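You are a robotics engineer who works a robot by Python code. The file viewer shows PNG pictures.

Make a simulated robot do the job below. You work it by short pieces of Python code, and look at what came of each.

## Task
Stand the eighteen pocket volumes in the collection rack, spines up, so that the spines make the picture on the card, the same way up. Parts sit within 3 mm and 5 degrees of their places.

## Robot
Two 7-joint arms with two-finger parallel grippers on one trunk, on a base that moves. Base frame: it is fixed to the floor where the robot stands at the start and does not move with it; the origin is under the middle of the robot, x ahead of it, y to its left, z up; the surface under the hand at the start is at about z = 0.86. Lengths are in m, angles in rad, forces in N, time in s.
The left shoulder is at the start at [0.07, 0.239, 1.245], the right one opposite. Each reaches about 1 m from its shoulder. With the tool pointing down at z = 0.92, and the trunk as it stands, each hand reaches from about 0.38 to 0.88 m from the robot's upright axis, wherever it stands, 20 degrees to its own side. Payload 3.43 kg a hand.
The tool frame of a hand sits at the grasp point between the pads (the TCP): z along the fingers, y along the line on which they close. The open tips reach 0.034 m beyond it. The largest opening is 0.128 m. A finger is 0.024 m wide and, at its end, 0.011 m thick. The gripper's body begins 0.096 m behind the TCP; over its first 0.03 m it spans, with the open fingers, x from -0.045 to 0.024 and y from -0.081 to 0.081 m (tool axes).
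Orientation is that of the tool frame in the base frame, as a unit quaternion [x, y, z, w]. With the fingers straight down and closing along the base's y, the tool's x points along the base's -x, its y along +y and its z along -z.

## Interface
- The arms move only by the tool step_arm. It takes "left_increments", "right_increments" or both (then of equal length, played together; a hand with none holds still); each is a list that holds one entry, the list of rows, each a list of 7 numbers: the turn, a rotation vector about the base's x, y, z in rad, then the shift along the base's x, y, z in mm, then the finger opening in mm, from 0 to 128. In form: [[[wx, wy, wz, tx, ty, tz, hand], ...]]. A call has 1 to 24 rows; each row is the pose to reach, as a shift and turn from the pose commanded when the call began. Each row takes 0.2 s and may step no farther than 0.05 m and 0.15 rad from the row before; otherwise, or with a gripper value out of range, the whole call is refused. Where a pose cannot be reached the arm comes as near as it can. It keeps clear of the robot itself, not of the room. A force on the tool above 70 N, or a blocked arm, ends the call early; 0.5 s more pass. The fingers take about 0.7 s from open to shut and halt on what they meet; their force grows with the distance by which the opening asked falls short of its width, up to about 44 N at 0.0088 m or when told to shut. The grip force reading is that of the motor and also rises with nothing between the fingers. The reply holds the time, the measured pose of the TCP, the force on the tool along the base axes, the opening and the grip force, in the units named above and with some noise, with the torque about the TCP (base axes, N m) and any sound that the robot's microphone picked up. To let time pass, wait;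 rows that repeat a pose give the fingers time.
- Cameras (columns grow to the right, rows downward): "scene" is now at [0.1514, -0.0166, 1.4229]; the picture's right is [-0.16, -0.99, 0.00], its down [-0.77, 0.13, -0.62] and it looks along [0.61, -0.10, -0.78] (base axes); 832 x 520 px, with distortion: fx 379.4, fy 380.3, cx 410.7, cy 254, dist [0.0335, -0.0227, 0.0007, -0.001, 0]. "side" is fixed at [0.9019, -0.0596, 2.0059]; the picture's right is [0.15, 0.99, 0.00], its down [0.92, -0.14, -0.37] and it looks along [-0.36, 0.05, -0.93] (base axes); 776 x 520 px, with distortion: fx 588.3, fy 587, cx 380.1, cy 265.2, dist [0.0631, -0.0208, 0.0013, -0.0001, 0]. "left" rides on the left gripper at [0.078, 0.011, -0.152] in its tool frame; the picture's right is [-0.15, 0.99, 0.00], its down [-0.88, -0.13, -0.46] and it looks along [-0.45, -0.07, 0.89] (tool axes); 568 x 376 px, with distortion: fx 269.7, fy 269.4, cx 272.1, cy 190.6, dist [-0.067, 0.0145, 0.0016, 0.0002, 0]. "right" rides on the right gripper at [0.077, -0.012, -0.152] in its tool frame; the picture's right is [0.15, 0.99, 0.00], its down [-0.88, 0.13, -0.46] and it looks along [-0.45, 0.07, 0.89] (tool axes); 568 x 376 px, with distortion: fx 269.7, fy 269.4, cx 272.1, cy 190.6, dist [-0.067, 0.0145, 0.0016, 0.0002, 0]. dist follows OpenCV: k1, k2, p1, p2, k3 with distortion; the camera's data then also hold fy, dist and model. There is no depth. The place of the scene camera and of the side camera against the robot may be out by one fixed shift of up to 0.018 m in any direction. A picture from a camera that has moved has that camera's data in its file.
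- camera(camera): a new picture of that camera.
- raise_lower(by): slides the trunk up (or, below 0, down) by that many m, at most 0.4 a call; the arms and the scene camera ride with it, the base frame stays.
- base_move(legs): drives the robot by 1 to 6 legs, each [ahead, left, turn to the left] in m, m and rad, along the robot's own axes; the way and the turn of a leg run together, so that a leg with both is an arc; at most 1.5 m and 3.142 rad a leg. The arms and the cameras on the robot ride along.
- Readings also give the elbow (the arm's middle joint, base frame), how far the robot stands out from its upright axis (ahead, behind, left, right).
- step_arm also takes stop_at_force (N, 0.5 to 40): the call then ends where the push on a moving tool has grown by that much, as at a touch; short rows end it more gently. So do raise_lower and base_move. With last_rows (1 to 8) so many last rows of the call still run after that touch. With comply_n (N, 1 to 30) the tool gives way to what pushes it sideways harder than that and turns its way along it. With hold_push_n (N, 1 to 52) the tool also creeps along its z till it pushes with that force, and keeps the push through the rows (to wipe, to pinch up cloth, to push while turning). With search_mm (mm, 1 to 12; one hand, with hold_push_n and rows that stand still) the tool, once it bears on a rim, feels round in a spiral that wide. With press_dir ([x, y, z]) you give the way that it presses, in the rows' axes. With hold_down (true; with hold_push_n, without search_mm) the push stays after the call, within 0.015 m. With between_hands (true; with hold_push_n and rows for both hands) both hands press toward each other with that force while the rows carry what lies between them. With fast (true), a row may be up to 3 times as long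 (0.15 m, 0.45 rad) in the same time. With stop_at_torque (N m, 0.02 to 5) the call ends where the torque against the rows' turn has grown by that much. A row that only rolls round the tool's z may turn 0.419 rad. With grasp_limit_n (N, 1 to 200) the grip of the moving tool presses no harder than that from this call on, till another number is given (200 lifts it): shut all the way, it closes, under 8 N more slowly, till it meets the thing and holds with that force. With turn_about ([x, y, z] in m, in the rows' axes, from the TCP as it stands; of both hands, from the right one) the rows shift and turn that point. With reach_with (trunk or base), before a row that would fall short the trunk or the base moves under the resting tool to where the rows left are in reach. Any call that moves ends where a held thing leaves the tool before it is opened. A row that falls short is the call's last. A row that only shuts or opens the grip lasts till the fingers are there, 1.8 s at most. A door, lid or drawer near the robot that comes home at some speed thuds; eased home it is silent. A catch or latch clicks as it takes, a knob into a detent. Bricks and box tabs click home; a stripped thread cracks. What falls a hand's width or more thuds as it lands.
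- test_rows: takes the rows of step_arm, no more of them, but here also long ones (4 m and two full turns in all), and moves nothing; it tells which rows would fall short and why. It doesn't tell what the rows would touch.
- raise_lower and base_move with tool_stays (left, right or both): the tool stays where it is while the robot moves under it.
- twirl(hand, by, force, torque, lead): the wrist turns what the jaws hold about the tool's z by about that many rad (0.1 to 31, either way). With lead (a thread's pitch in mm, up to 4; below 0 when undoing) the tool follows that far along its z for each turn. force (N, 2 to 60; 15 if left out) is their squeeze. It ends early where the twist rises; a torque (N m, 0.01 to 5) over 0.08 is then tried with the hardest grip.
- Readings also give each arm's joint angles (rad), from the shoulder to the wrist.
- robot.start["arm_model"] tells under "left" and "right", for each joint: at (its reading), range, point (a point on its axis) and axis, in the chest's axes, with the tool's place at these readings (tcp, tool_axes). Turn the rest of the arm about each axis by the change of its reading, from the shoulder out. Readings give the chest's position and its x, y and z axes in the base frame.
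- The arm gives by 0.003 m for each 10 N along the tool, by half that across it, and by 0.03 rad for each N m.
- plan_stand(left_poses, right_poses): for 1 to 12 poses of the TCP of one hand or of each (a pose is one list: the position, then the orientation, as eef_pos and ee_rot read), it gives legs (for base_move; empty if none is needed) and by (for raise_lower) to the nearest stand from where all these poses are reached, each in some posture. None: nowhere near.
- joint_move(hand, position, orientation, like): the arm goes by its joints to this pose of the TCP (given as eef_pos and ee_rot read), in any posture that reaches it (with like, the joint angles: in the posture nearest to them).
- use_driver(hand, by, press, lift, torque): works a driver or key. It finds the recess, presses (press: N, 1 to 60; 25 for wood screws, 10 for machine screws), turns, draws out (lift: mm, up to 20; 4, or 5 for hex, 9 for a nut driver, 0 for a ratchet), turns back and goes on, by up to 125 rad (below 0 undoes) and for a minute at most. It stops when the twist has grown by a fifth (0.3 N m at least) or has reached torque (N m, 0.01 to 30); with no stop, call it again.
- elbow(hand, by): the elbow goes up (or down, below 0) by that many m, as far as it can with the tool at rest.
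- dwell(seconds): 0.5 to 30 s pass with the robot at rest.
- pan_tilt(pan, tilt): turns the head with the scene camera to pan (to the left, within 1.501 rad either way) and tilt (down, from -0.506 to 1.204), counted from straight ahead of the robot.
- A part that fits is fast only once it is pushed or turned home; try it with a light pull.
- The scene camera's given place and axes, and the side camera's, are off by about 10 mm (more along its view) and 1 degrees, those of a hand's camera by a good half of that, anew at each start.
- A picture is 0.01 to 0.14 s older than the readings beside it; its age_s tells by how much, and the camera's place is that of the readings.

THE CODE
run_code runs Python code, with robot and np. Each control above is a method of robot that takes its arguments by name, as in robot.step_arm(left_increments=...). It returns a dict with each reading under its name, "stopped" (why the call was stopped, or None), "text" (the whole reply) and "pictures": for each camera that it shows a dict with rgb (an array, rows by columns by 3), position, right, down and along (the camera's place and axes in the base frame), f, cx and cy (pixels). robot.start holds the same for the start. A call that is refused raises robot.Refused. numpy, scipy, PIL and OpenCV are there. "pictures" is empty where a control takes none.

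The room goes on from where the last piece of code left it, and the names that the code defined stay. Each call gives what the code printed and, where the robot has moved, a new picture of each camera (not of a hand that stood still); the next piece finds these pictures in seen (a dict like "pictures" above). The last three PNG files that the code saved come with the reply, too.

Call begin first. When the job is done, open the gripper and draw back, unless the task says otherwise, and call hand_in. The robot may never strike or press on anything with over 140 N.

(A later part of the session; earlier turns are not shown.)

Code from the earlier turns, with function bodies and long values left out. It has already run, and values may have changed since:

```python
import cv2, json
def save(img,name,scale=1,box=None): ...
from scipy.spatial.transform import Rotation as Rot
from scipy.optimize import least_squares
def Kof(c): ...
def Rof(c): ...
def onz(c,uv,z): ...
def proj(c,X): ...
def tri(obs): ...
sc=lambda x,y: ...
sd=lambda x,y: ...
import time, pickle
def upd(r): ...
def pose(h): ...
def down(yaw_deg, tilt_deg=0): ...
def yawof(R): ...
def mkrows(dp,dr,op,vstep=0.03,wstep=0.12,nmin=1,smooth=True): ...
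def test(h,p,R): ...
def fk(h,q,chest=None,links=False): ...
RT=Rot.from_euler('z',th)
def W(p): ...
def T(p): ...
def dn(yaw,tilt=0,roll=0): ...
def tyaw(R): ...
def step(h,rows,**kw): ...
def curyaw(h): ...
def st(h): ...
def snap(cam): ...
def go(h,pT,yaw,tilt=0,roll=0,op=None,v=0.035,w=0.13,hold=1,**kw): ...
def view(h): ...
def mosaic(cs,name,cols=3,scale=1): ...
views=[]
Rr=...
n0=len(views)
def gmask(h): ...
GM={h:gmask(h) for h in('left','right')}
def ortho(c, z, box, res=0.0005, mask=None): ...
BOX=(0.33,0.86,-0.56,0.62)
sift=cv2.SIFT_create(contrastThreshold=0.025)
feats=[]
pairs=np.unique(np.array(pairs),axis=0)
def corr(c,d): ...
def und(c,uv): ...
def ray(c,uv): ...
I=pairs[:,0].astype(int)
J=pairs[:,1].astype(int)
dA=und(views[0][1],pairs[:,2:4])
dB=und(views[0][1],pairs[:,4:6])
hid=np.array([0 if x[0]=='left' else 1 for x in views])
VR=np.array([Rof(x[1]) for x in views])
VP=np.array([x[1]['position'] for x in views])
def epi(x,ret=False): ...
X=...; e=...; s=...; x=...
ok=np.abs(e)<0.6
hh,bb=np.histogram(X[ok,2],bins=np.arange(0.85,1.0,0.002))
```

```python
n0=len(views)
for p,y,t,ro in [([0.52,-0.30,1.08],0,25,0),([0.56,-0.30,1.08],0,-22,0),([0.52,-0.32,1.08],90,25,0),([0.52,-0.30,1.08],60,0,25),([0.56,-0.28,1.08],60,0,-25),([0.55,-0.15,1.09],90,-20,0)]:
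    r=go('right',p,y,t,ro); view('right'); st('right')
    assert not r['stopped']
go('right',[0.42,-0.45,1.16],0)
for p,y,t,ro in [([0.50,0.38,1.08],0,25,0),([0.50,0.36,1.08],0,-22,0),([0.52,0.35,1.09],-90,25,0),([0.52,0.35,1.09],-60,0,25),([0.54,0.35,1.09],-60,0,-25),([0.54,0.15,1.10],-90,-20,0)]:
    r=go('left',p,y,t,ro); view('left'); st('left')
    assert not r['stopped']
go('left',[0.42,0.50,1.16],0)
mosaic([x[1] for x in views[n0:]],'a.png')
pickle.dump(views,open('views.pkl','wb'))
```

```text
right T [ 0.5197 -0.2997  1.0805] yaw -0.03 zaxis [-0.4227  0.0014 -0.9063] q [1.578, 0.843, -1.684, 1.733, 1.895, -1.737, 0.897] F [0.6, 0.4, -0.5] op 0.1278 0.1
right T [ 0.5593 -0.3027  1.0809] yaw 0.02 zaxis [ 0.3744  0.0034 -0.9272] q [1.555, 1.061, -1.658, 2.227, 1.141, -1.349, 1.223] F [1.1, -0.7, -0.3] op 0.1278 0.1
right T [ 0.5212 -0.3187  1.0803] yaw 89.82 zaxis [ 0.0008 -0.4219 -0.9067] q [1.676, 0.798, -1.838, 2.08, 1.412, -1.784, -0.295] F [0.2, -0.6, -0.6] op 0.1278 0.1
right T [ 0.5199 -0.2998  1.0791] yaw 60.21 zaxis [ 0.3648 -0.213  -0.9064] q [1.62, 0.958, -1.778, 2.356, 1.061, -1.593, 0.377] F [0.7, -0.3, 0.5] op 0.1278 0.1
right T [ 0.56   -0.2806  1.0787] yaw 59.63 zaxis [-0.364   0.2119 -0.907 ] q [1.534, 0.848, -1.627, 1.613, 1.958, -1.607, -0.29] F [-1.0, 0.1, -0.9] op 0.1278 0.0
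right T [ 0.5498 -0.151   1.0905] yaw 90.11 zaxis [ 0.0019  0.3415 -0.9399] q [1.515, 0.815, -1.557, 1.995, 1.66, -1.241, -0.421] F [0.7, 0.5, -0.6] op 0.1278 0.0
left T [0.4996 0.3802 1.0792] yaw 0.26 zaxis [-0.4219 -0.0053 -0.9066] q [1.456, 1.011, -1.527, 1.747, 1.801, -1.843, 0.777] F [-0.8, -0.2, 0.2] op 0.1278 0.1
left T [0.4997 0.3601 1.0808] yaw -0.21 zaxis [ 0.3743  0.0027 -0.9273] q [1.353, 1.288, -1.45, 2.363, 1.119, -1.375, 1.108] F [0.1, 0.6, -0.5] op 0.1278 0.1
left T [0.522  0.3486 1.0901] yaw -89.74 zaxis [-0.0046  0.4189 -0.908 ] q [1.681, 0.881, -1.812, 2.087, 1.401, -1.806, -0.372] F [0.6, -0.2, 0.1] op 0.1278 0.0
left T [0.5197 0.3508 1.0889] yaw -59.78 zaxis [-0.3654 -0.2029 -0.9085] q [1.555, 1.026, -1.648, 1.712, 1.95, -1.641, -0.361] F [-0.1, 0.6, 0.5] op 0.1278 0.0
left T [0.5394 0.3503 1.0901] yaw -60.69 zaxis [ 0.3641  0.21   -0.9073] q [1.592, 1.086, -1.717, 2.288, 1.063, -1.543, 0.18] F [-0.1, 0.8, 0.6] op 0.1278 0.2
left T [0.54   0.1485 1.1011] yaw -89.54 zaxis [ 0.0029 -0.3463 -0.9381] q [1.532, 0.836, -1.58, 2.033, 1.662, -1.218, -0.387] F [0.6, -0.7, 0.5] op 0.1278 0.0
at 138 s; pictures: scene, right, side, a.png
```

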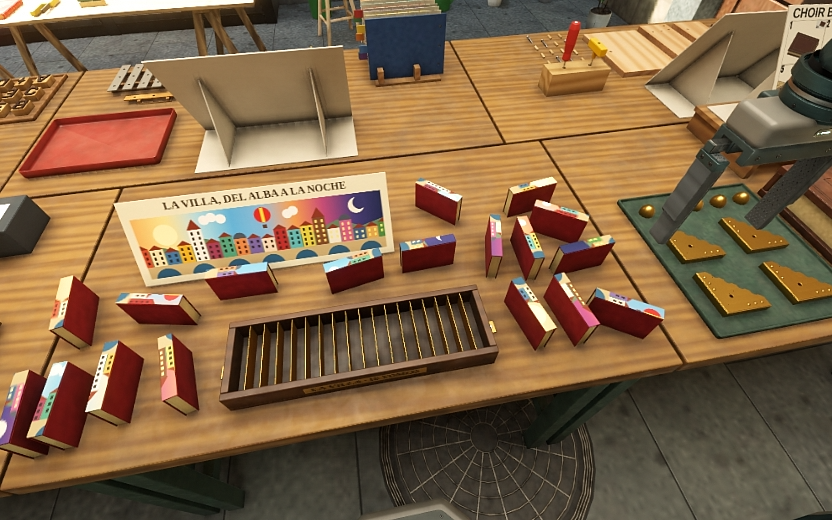

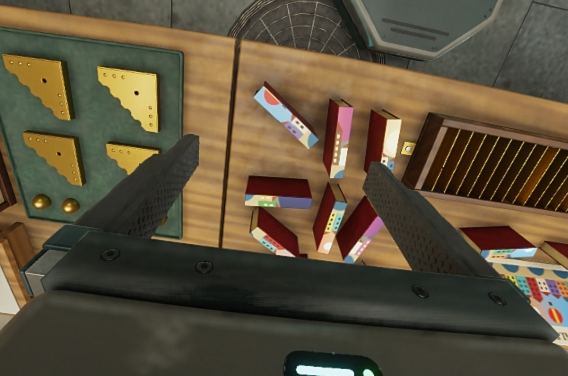

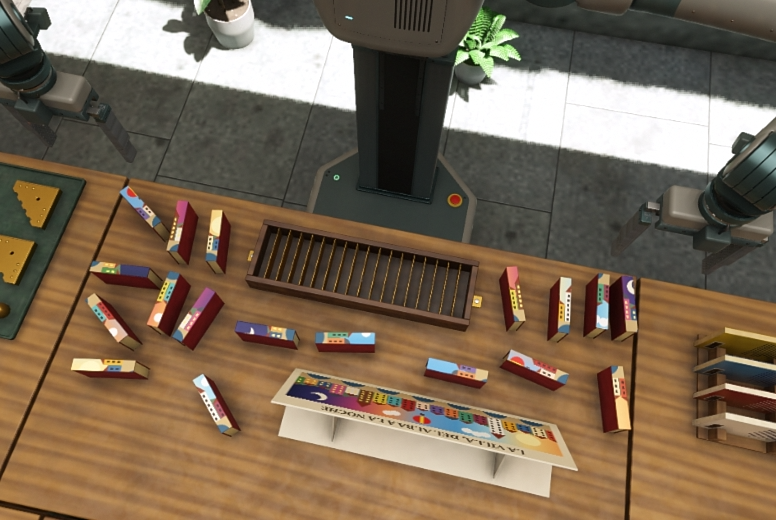

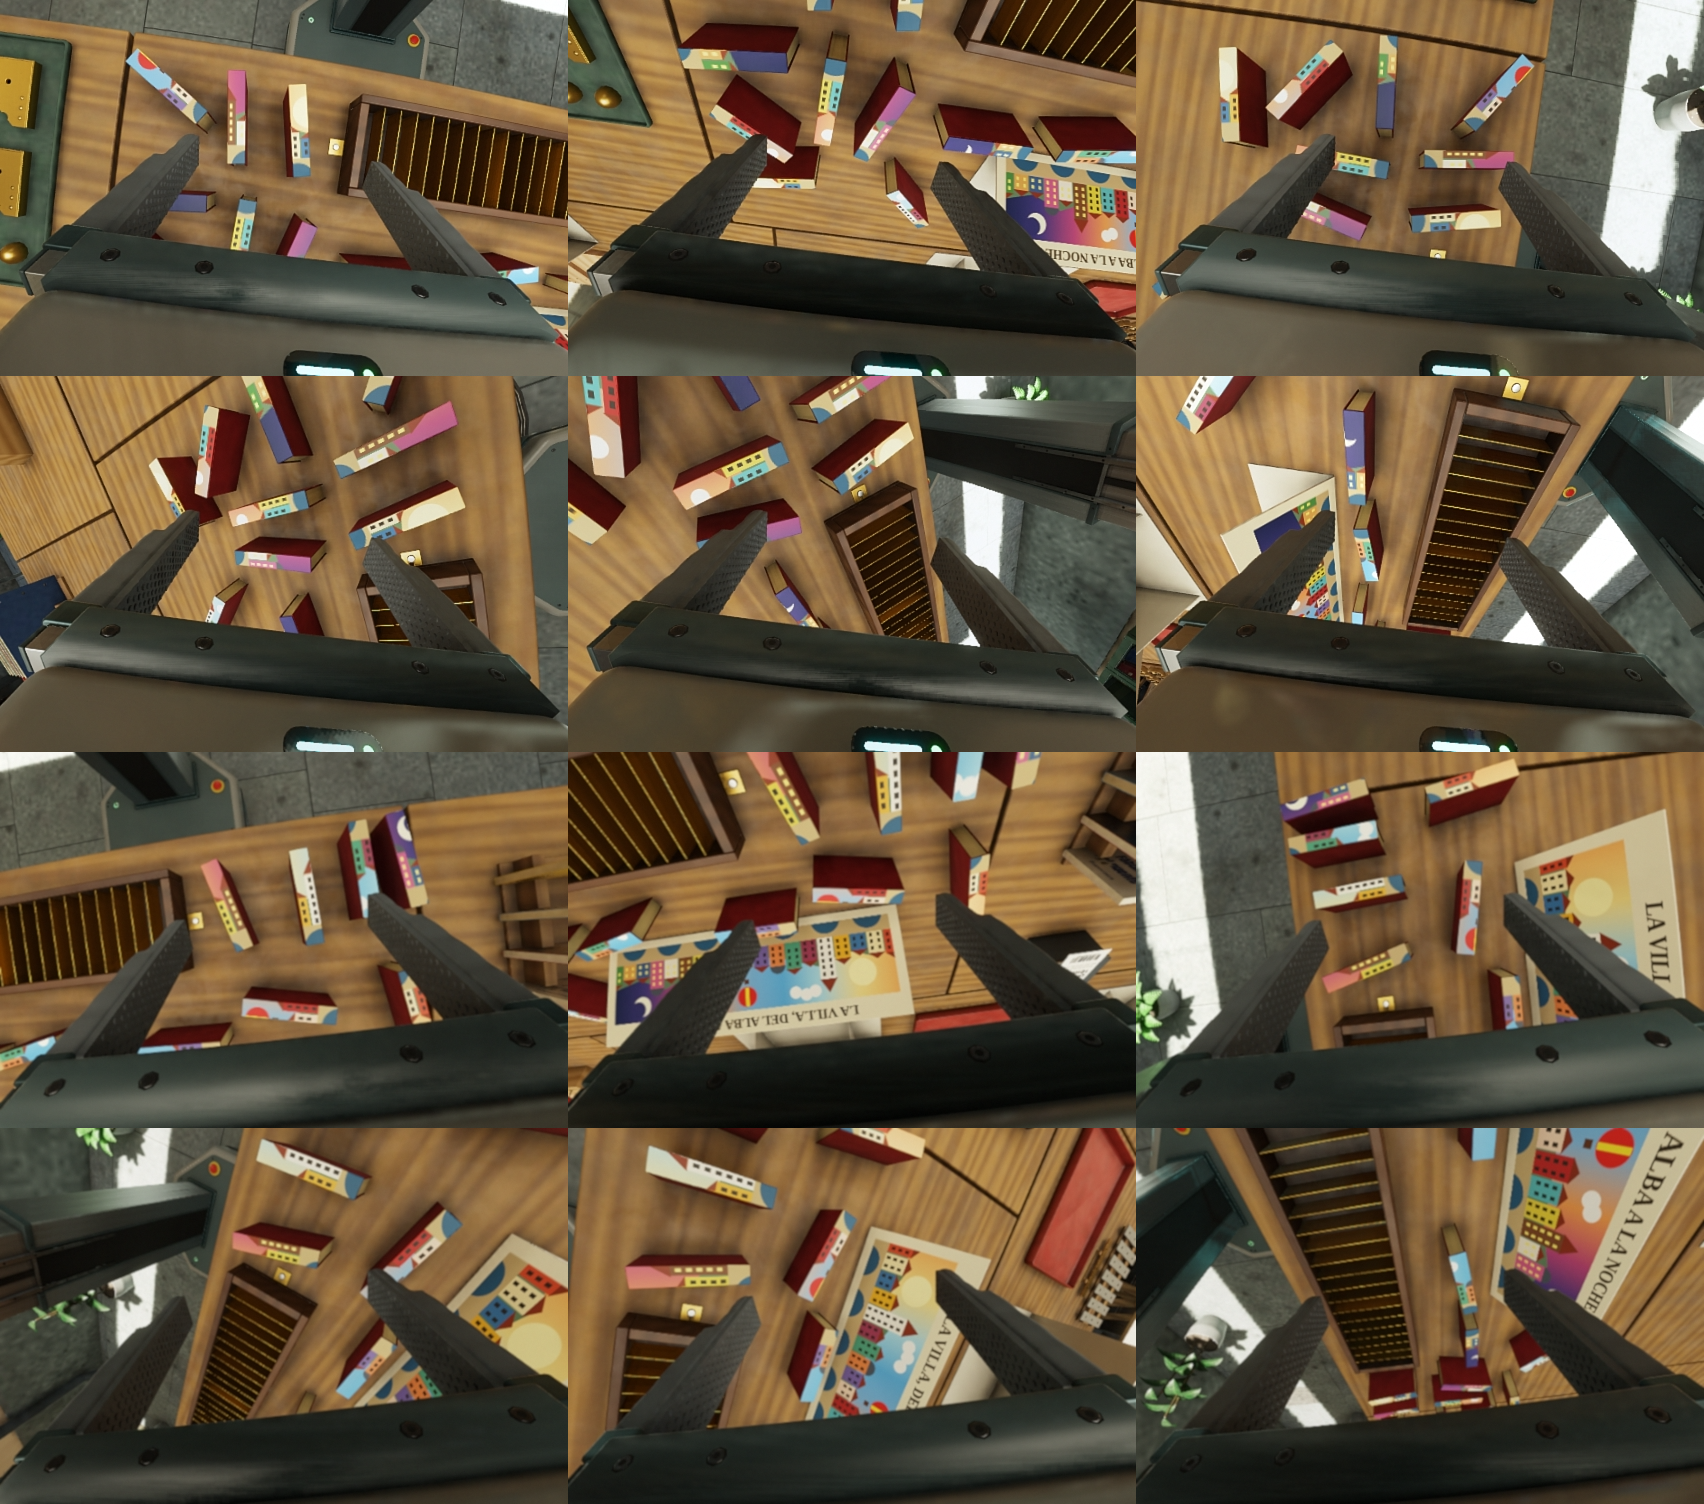

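```python
for h,c,_ in views[len(feats):]:
    im,mk,mx,my=ortho(c,0.94,BOX,0.0006,GM[h])
    g=cv2.GaussianBlur(cv2.cvtColor(im,cv2.COLOR_RGB2GRAY),(0,0),0.8 if h=='left' else 1.5)
    kp,de=sift.detectAndCompute(g,cv2.erode(mk,np.ones((15,15),np.uint8)))
    xy=np.array([k.pt for k in kp],np.float32)
    uv=np.c_[cv2.remap(mx,xy[:,:1],xy[:,1:],cv2.INTER_LINEAR),cv2.remap(my,xy[:,:1],xy[:,1:],cv2.INTER_LINEAR)]
    feats.append(dict(xy=xy,uv=uv,de=de,ang=np.array([k.angle for k in kp]),sz=np.array([k.size for k in kp])))
pl=list(map(tuple,pairs))
for j in range(26,len(views)):
    for i in range(j):
        a,b=feats[i],feats[j]
        D=np.linalg.norm(a['xy'][:,None]-b['xy'][None],axis=2)*0.0006
        A=np.abs((a['ang'][:,None]-b['ang'][None]+180)%360-180)
        S=np.abs(np.log(a['sz'][:,None]/b['sz'][None]))
        dd=np.sqrt(np.maximum((a['de']**2).sum(1)[:,None]+(b['de']**2).sum(1)[None]-2*a['de']@b['de'].T,0))
        dd[(D>0.035)|(A>15)|(S>0.3)|(a['sz'][:,None]>25)]=1e4
        for k in range(len(dd)):
            o=np.argsort(dd[k])[:2]
            if dd[k,o[0]]<190 and dd[k,o[0]]<0.7*dd[k,o[1]] and np.argmin(dd[:,o[0]])==k:
                pl.append((i,j,*a['uv'][k],*b['uv'][o[0]]))
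pairs=np.unique(np.array(pl),axis=0); print(len(pairs))
I=pairs[:,0].astype(int);J=pairs[:,1].astype(int)
dA=und(views[0][1],pairs[:,2:4]); dB=und(views[0][1],pairs[:,4:6])
hid=np.array([0 if x[0]=='left' else 1 for x in views])
VR=np.array([Rof(x[1]) for x in views]); VP=np.array([x[1]['position'] for x in views])
x=np.zeros(12)
for fs in (3,1,0.4):
    s=least_squares(epi,x,loss='cauchy',f_scale=fs,x_scale=0.01); x=s.x
    e,X=epi(x,True); print(fs,x,np.median(np.abs(e)),(np.abs(e)<1).mean())
print(np.sqrt(np.diag(np.linalg.inv(s.jac.T@s.jac)))*0.4)
CAL={'left':x[:6].copy(),'right':x[6:].copy()}
ok=np.abs(e)<0.6
hh,bb=np.histogram(X[ok,2],bins=np.arange(0.85,1.0,0.002)); print([(round(float(b),3),int(a)) for a,b in zip(hh,bb) if a>30])
for nm,m in (('LL',(hid[I]==0)&(hid[J]==0)),('RR',(hid[I]==1)&(hid[J]==1)),('LR',hid[I]!=hid[J])): print(nm,m.sum(),np.median(np.abs(e[m])))
print([round(float(np.median(np.abs(e[(I==i)|(J==i)]))),2) for i in range(len(views))])
```

```text
9421
3 [ 0.003   0.0072 -0.0009 -0.0038 -0.0008  0.0094 -0.0098 -0.0063 -0.0071 -0.0076  0.0048 -0.0032] 0.3940371338093762 0.851395817853731
1 [ 0.0025  0.0069 -0.0009 -0.0037 -0.001   0.0093 -0.0119 -0.0073 -0.0072 -0.0073  0.0041 -0.0033] 0.39002431611903826 0.8507589427873898
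0.4 [ 0.0025  0.0068 -0.0011 -0.0036 -0.001   0.0094 -0.012  -0.0077 -0.0072 -0.0072  0.0041 -0.0033] 0.3860448930911034 0.8479991508332448
[0.0004 0.0003 0.0002 0.0001 0.0001 0.0001 0.0005 0.0003 0.0002 0.0001 0.0002 0.0001]
[(0.856, 34), (0.858, 34), (0.898, 44), (0.9, 53), (0.902, 79), (0.904, 91), (0.906, 69), (0.908, 69), (0.91, 54), (0.912, 46), (0.914, 65), (0.916, 55), (0.918, 81), (0.92, 64), (0.922, 71), (0.924, 129), (0.926, 183), (0.928, 271), (0.93, 683), (0.932, 1374), (0.934, 1417), (0.936, 618), (0.938, 286), (0.94, 85), (0.942, 43)]
LL 4502 0.36223789817774293
RR 3315 0.39301398402062565
LR 1604 0.4751916847166805
[0.5, 0.35, 0.37, 0.5, 0.4, 0.4, 0.28, 0.43, 0.3, 0.27, 0.43, 0.44, 0.45, 0.38, 0.36, 0.32, 0.54, 0.37, 0.45, 0.35, 0.63, 0.47, 0.51, 0.51, 0.33, 0.34, 0.71, 0.37, 0.39, 0.27, 0.3, 0.44, 0.38, 0.54, 0.28, 0.41, 0.28, 0.74]
at 138 s; pictures: none, as the robot has not moved
```

```python
import warnings; warnings.filterwarnings('ignore')
def cam(h,c): return corr(c,CAL[h])
def medortho(z,box,res,sel=None):
    S=[]
    for i,(h,c,_) in enumerate(views):
        if sel is not None and i not in sel: continue
        im,mk,_,_=ortho(cam(h,c),z,box,res,GM[h])
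        im=im.astype(np.float32); im[mk==0]=np.nan; S.append(im)
    return np.nan_to_num(np.nanmedian(np.array(S),axis=0)).astype(np.uint8)
M=medortho(0.934,BOX,0.0007); save(M,'a.png')
RB=(0.37,0.54,-0.26,0.28)
save(np.vstack([medortho(z,RB,0.0004) for z in (0.896,0.903,0.910)]),'b.png')
```

```text
at 138 s; pictures: a.png, b.png
```

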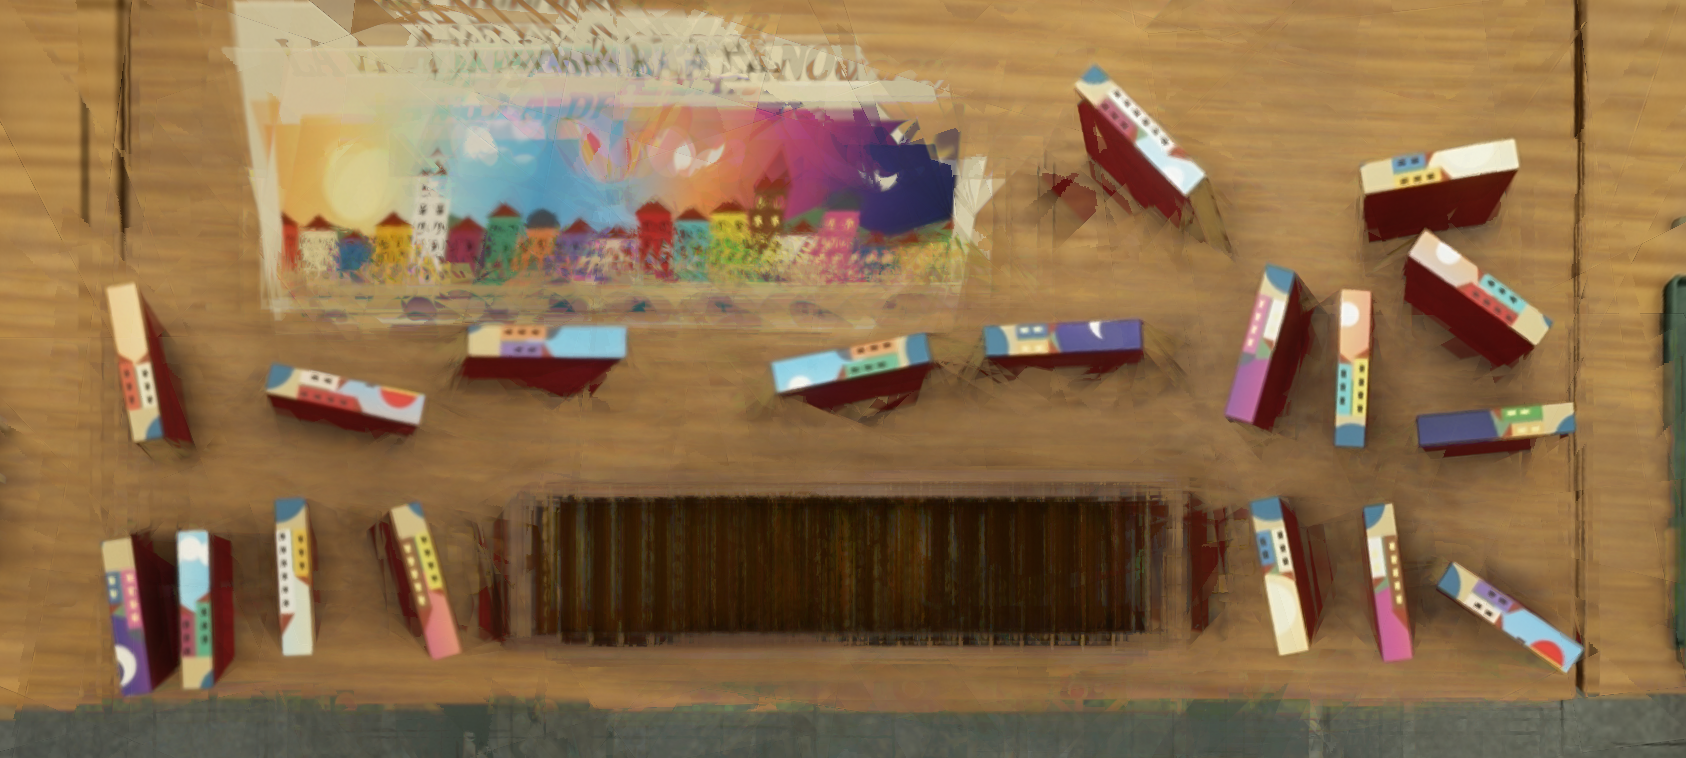

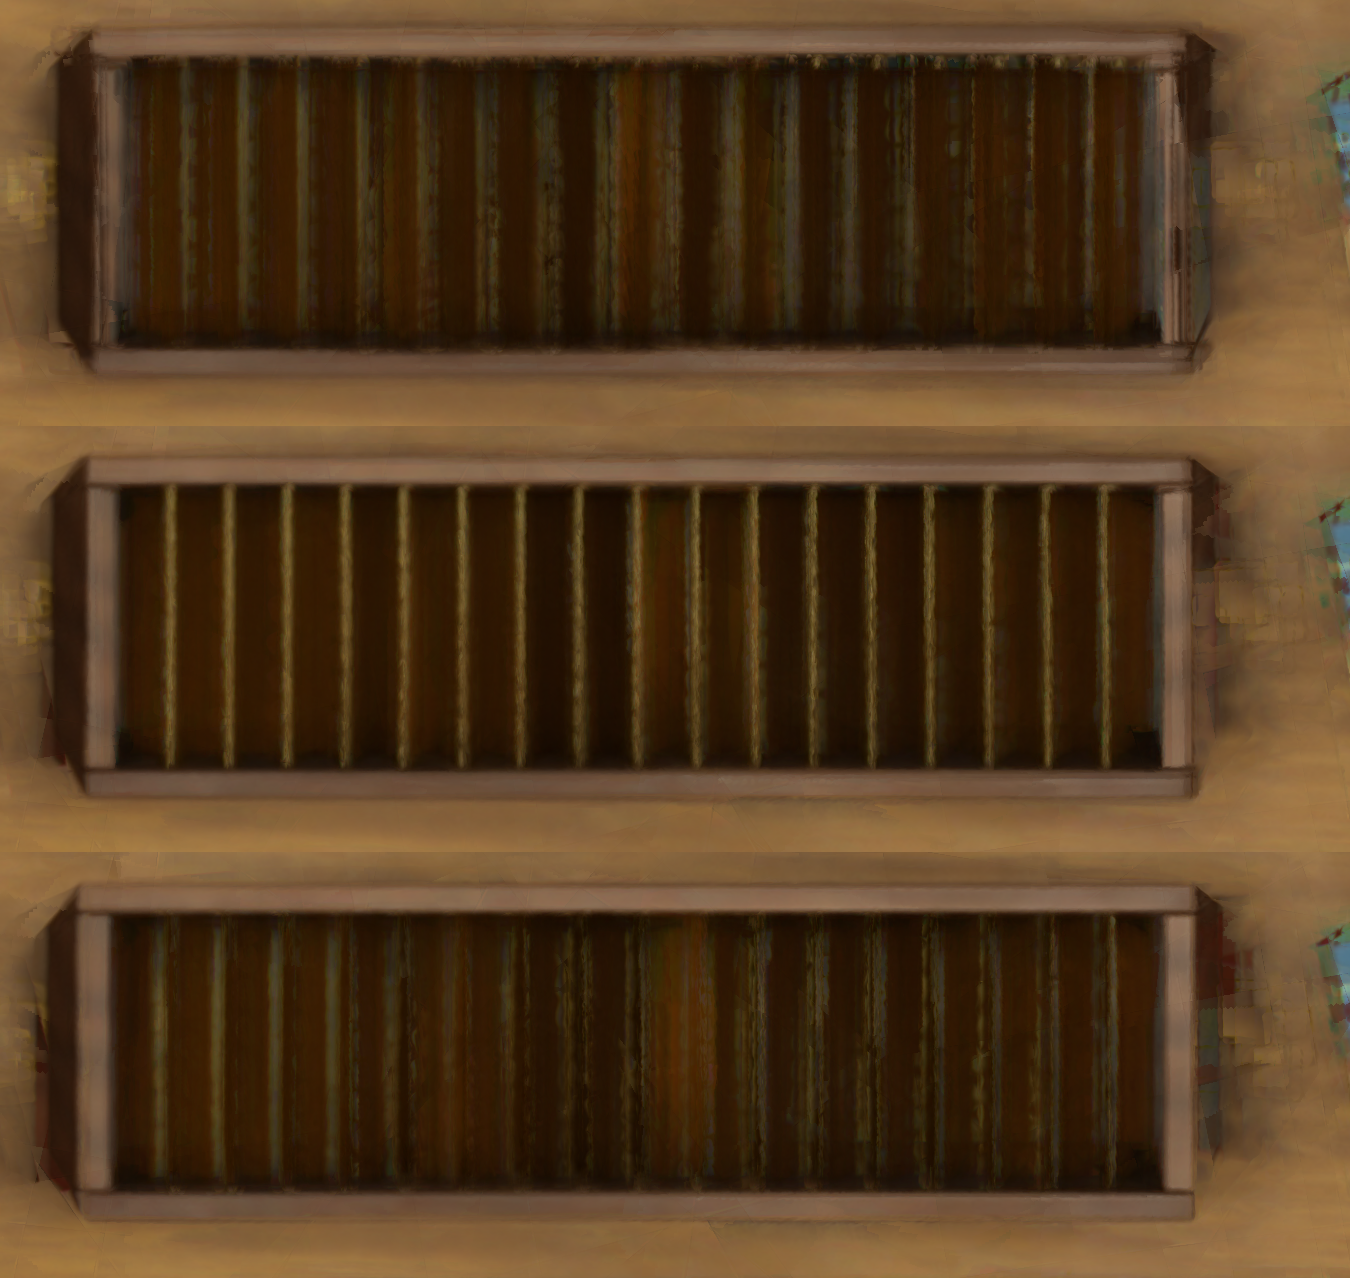

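```python
from scipy.ndimage import map_coordinates, gaussian_filter1d
def m2T(px,py): return np.array([BOX[1]-py*0.0007,BOX[3]-px*0.0007])
E={1:((149,439),(120,285)),2:((1265,500),(1295,653)),3:((1363,181),(1517,154)),4:((290,499),(297,655)),5:((1085,76),(1195,186)),6:((197,688),(192,531)),
7:((928,348),(774,379)),8:((469,341),(626,343)),9:((1446,574),(1576,660)),10:((269,379),(423,410)),11:((1545,334),(1416,243)),12:((1349,446),(1356,290)),
13:((404,506),(447,656)),14:((1378,505),(1398,660)),15:((1283,269),(1240,420)),16:((116,540),(137,693)),17:((985,341),(1142,334)),18:((1574,418),(1418,431))}
BK={}
for k,(a,b) in E.items():
    A,B=m2T(*a),m2T(*b); d=B-A
    BK[k]=np.array([*(A+B)/2,np.arctan2(d[1],d[0])])
def prep(c):
    if 'fl' not in c:
        c['fl']=cv2.GaussianBlur(c['rgb'].astype(np.float32),(0,0),0.7)
    return c['fl']
def profile(c,uv,nrm,R,stp=0.25):
    fl=prep(c); s=np.arange(-R,R+1e-6,stp)
    P=uv[:,None,:]+nrm[:,None,:]*s[None,:,None]
    return s,cv2.remap(fl,P[...,0].astype(np.float32),P[...,1].astype(np.float32),cv2.INTER_CUBIC)
def peak(s,g):
    i=np.clip(np.argmax(g,axis=1),1,len(s)-2); n=np.arange(len(g))
    a,b,c_=g[n,i-1],g[n,i],g[n,i+1]
    off=np.clip(0.5*(a-c_)/np.minimum(a-2*b+c_,-1e-9),-1,1)
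    return s[i]+off*(s[1]-s[0]),b,(i>1)&(i<len(s)-2)
def inimg(h,uv,mask=None):
    m=GM[h] if mask is None else mask
    H,Wd=m.shape
    ok=(uv[:,0]>4)&(uv[:,0]<Wd-5)&(uv[:,1]>4)&(uv[:,1]<H-5)
    ok[ok]=m[uv[ok,1].astype(int),uv[ok,0].astype(int)]>0
    return ok
def front(c,X):
    Y=(X-np.array(c['position']))@Rof(c)
    return (Y[:,2]>0.02)&(np.hypot(Y[:,0],Y[:,1])<1.45*Y[:,2])
def measure(h,c,X,D,R,kind='edge',mask=None):
    "X points, D their edge directions (base frame); gives measured pixel, normal, ok"
    uv=proj(c,X); t=proj(c,X+D*0.001)-uv; t/=np.linalg.norm(t,axis=1,keepdims=True); n=np.c_[-t[:,1],t[:,0]]
    ok=front(c,X)&inimg(h,uv,mask)
    uv=np.where(ok[:,None],uv,10)
    s,Pf=profile(c,uv,n,R)
    if kind=='edge':
        g=np.linalg.norm(np.gradient(gaussian_filter1d(Pf,1.5,axis=1,mode='nearest'),axis=1),axis=2)*4; thr=8
    else:
        g=gaussian_filter1d(Pf[...,:2].sum(2),2,axis=1,mode='nearest'); g=g-g.min(1,keepdims=True); thr=30
    o,b,k=peak(s,g)
    return uv+n*o[:,None],n,ok&k&(b>thr)
# spine sample points in unit coords (a along, b across) + direction flag
SP=np.array([(a,b,0) for b in(-.5,.5) for a in np.linspace(-.44,.44,12)]+[(a,b,1) for a in(-.5,.5) for b in(-.3,-.1,.1,.3)])
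def spine_pts(b,dim,sp=SP):
    b=np.atleast_2d(b); ca,sa=np.cos(b[:,2]),np.sin(b[:,2])
    a,t=sp[:,0]*dim[0],sp[:,1]*dim[1]
    X=np.c_[b[:,0]+a*ca-t*sa,b[:,1]+a*sa+t*ca,np.full(len(sp),dim[2])]
    D=np.where(sp[:,2:3]==0,np.c_[ca,sa,0*ca],np.c_[-sa,ca,0*ca])
    return W(X),RT.apply(D)
DP=np.array([(i,a) for i in range(1,18) for a in np.linspace(-.04,.04,7)])
def div_pts(rk,dp=DP):
    # rk=(u,v,yaw,pitch,z); divider i lies between slot i and i+1 (slot 1 at the left)
    t=(9-dp[:,0])*rk[3]; a=dp[:,1]; ca,sa=np.cos(rk[2]),np.sin(rk[2])
    return W(np.c_[rk[0]+a*ca-t*sa,rk[1]+a*sa+t*ca,np.full(len(dp),rk[4])]),np.tile(RT.apply([ca,sa,0]),(len(dp),1))
DIM=np.array([0.110,0.021,0.934]); RK=np.array([0.54-(627-426)*0.0004,0.28-637.5*0.0004,0,0.02333,0.903])
PV=np.zeros((len(views),6))
def collect(R):
    obs=[]
    for i,(h,c0,_) in enumerate(views):
        prep(c0); c=corr(cam(h,c0),PV[i]); o=dict(k=[],sp=[],uv=[],n=[])
        for k in BK:
            X,D=spine_pts(BK[k],DIM)
            d=X.mean(0)-c['position']
            if -d[2]/np.linalg.norm(d)<0.6: continue
            uv,n,ok=measure(h,c,X,D,R)
            if ok.sum()<12: continue
            o['k']+=[k]*ok.sum(); o['sp']+=list(SP[ok]); o['uv']+=list(uv[ok]); o['n']+=list(n[ok])
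        o={a:np.array(b) for a,b in o.items()}
        X,D=div_pts(RK); uv,n,ok=measure(h,c,X,D,R,'ridge')
        d=X-c['position']; ok&=(-d[:,2]/np.linalg.norm(d,axis=1)>0.72)
        o['dp'],o['duv'],o['dn']=DP[ok],uv[ok],n[ok]
        obs.append(o)
    return obs
def unpack(x):
    return {'left':x[:6],'right':x[6:12]},x[12:15],x[15:20],x[20:74].reshape(18,3)
def resv(i,cal,dim,rk,bk,pv):
    h,c0,_=views[i]; c=corr(corr(c0,cal[h]),pv); o=obs[i]; r=[np.zeros(0)]
    if len(o['k']):
        X,_=spine_pts(bk[o['k']-1],dim,o['sp']); r.append(((proj(c,X)-o['uv'])*o['n']).sum(1))
    if len(o['dp']):
        X,_=div_pts(rk,o['dp']); r.append(((proj(c,X)-o['duv'])*o['dn']).sum(1))
    return np.concatenate(r)
def res(x):
    a=unpack(x); return np.concatenate([resv(i,*a,PV[i]) for i in range(len(views))])
t0=time.time()
for R in (3.5,2.5):
    obs=collect(R)
    x=np.r_[CAL['left'],CAL['right'],DIM,RK,np.array([BK[k] for k in range(1,19)]).ravel()]
    s=least_squares(res,x,loss='soft_l1',f_scale=0.5,x_scale=0.001,max_nfev=8); x=s.x
    CAL,DIM,RK,bk=unpack(x.copy()); BK={k:bk[k-1] for k in range(1,19)}
    print(len(s.fun),np.median(np.abs(s.fun)),CAL,DIM,RK,time.time()-t0)
for k in BK: print(k,BK[k][:2],round(np.degrees(BK[k][2]),1))
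for i in range(len(views)):
    f=lambda d:np.r_[resv(i,CAL,DIM,RK,bk,d),d/np.array([.01]*3+[.002]*3)]
    s=least_squares(f,np.zeros(6),loss='soft_l1',f_scale=0.5,x_scale=0.001)
    print(i,views[i][0],len(s.fun),round(np.median(np.abs(f(np.zeros(6)))),2),round(np.median(np.abs(s.fun)),2),np.round(s.x*1000,1))
```

```text
7038 0.4251097170413221 {'left': array([ 0.006 ,  0.007 , -0.0008, -0.0039,  0.0004,  0.009 ]), 'right': array([-0.0129, -0.0053, -0.0066, -0.0081,  0.0037, -0.003 ])} [0.1098 0.0208 0.9334] [0.4101 0.025  0.0022 0.0234 0.9051] 6.57348370552063
6329 0.43347779948568543 {'left': array([ 0.007 ,  0.0073, -0.0008, -0.004 ,  0.0008,  0.009 ]), 'right': array([-0.0129, -0.0054, -0.0067, -0.008 ,  0.0037, -0.0031])} [0.1098 0.0208 0.9335] [0.3632 0.0248 0.0012 0.0234 0.9051] 13.843931913375854
1 [0.6074 0.5263] 10.3
2 [ 0.4571 -0.2752] -169.0
3 [ 0.7443 -0.3872] -80.5
4 [0.4564 0.4146] -177.0
5 [ 0.7696 -0.1775] -135.0
6 [0.4337 0.4839] 2.0
7 [0.6069 0.0244] 101.3
8 [0.6214 0.2368] -90.6
9 [ 0.4282 -0.437 ] -124.3
10 [0.5849 0.3782] -101.9
11 [ 0.6588 -0.416 ] 54.1
12 [ 0.6029 -0.3267] -2.5
13 [0.4537 0.3216] -164.6
14 [ 0.4524 -0.3512] -172.5
15 [ 0.6203 -0.2616] 164.2
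16 [0.4281 0.532 ] -172.0
17 [ 0.624  -0.1238] -87.3
18 [ 0.5638 -0.427 ] 95.0
0 left 202 0.39 0.21 [ 0.1 -0.8  0.1  0.3  0.8 -0.4]
1 left 193 0.27 0.22 [-0.7 -1.7 -0.5  0.8 -0.6  0.7]
2 left 123 0.2 0.21 [-2.1  1.3 -2.2 -0.5 -0.8 -0.3]
3 left 80 0.33 0.13 [-0.7  0.6 -3.1 -0.1 -0.9  0.8]
4 left 206 0.66 0.23 [-2.8  2.1  2.2 -2.  -0.7  0.7]
5 left 129 0.43 0.21 [-1.1 -0.  -1.  -0.2  0.1 -1.8]
6 left 205 0.41 0.23 [ 0.4  0.9  0.2  0.2 -0.1 -0.6]
7 left 202 0.58 0.19 [-0.3  2.1 -0.6  0.2 -0.7  0.4]
8 left 182 0.29 0.21 [ 0.   0.4  0.9 -0.7  0.  -0.1]
9 left 222 0.33 0.24 [ 2.2  1.3 -0.4 -0.1  0.  -0.1]
10 left 210 0.67 0.31 [-2.7  0.4  0.2  0.   0.2  0.6]
11 left 162 0.42 0.23 [-2.  -1.9 -0.4  1.6  0.1  0.8]
12 right 206 0.6 0.14 [-0.7 -1.3 -4.1  0.   0.6 -0.3]
13 right 193 0.56 0.22 [-1.6 -2.6 -0.9  0.6 -1.2  0.4]
14 right 201 0.55 0.18 [ 2.5 -1.8 -0.5  1.4  1.1 -0.7]
15 right 214 0.29 0.2 [ 1.   0.6  0.1 -0.2  0.7  0.3]
16 right 205 0.56 0.24 [ 0.6 -3.6 -1.1  0.2 -0.1  0.3]
17 right 241 0.66 0.19 [-0.8 -0.3 -1.6  1.7  0.2  0.9]
18 right 237 0.49 0.16 [ 0.2 -1.6 -1.1  1.4 -0.4  0.5]
19 right 199 0.27 0.24 [-1.   2.2  1.5 -0.8 -0.6  0.1]
20 right 82 0.63 0.15 [-0.1  2.8 -3.1 -0.1 -0.5  0.3]
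21 right 107 0.56 0.14 [-1.4  0.2 -0.  -0.8  0.2 -0.2]
22 right 90 0.38 0.12 [-2.2 -1.5  0.2 -0.4 -0.4 -0.7]
23 right 87 0.54 0.19 [ 1.9 -4.   0.9  0.9 -0.1 -0.2]
24 right 166 0.35 0.14 [-0.9 -2.2 -0.9  0.3 -0.5  0.7]
25 right 271 0.28 0.18 [-2.2  0.5 -0.   0.  -0.9  0.2]
26 right 148 0.59 0.17 [-0.  -2.8 -1.1  2.   0.3 -0.6]
27 right 177 0.35 0.17 [-0.4 -0.  -0.1  0.4 -0.2 -1.1]
28 right 226 0.37 0.2 [-0.  -3.4 -2.4  1.1 -0.4 -0.2]
29 right 221 0.21 0.18 [-0.7  0.6 -0.2 -0.3 -0.1 -0. ]
30 right 129 0.37 0.16 [ 2.8 -0.1 -0.7 -0.6  1.2  0.1]
31 right 116 0.25 0.14 [ 0.2 -0.6  0.4  0.   0.   1.2]
32 left 199 0.52 0.23 [-1.  -1.   0.6 -0.4 -0.   0.2]
33 left 146 0.46 0.27 [ 1.2  1.7 -0.3 -0.7 -0.6 -0.7]
34 left 214 0.33 0.24 [-0.2  1.2  0.1 -0.1 -0.3  0.7]
35 left 132 0.36 0.2 [-1.1  0.2 -2.  -0.8 -0.6 -0.2]
36 left 158 0.53 0.26 [ 0.1  1.9 -0.7 -0.2  0.4  0.6]
37 left 76 0.2 0.12 [-0.7 -1.6 -2.1 -0.2 -0.1 -0.6]
at 138 s; pictures: none, as the robot has not moved
```

```python
RK[0]=0.4595
n0=len(views)
go('right',[0.46,-0.14,1.08],90)
for p,y in [([0.46,-0.14,0.975],90),([0.46,0.0,0.975],90),([0.46,0.17,0.985],90)]:
    r=go('right',p,y); c=view('right'); st('right'); assert not r['stopped']
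go('right',[0.46,0.10,1.05],90); go('right',[0.47,0.02,1.05],0); go('right',[0.47,0.02,0.98],0); view('right')
go('right',[0.47,0.02,1.08],0)
save(views[n0][1]['rgb'],'a.png',4,(120,0,460,260)); save(views[n0+2][1]['rgb'],'b.png',4,(120,0,460,260)); save(views[-1][1]['rgb'],'c.png',4,(100,0,480,260))
```

```text
right T [ 0.4595 -0.1409  0.9725] yaw 90.45 zaxis [ 0.0006  0.0044 -1.    ] q [1.367, 0.648, -1.742, 2.175, 1.262, -1.422, -0.014] F [0.5, 0.1, 0.3] op 0.1278 0.1
right T [0.4594 0.0008 0.9772] yaw 89.87 zaxis [ 0.0016 -0.0011 -1.    ] q [1.354, 0.297, -1.707, 2.002, 1.295, -1.478, 0.161] F [0.2, 0.7, -0.5] op 0.1278 0.0
right T [0.4613 0.1696 0.9851] yaw 89.87 zaxis [-0.0011 -0.0016 -1.    ] q [1.337, -0.093, -1.658, 1.63, 1.332, -1.518, 0.169] F [0.4, 0.5, -0.6] op 0.1278 0.1
at 157 s; pictures: scene, right, side, a.png, b.png, c.png
```

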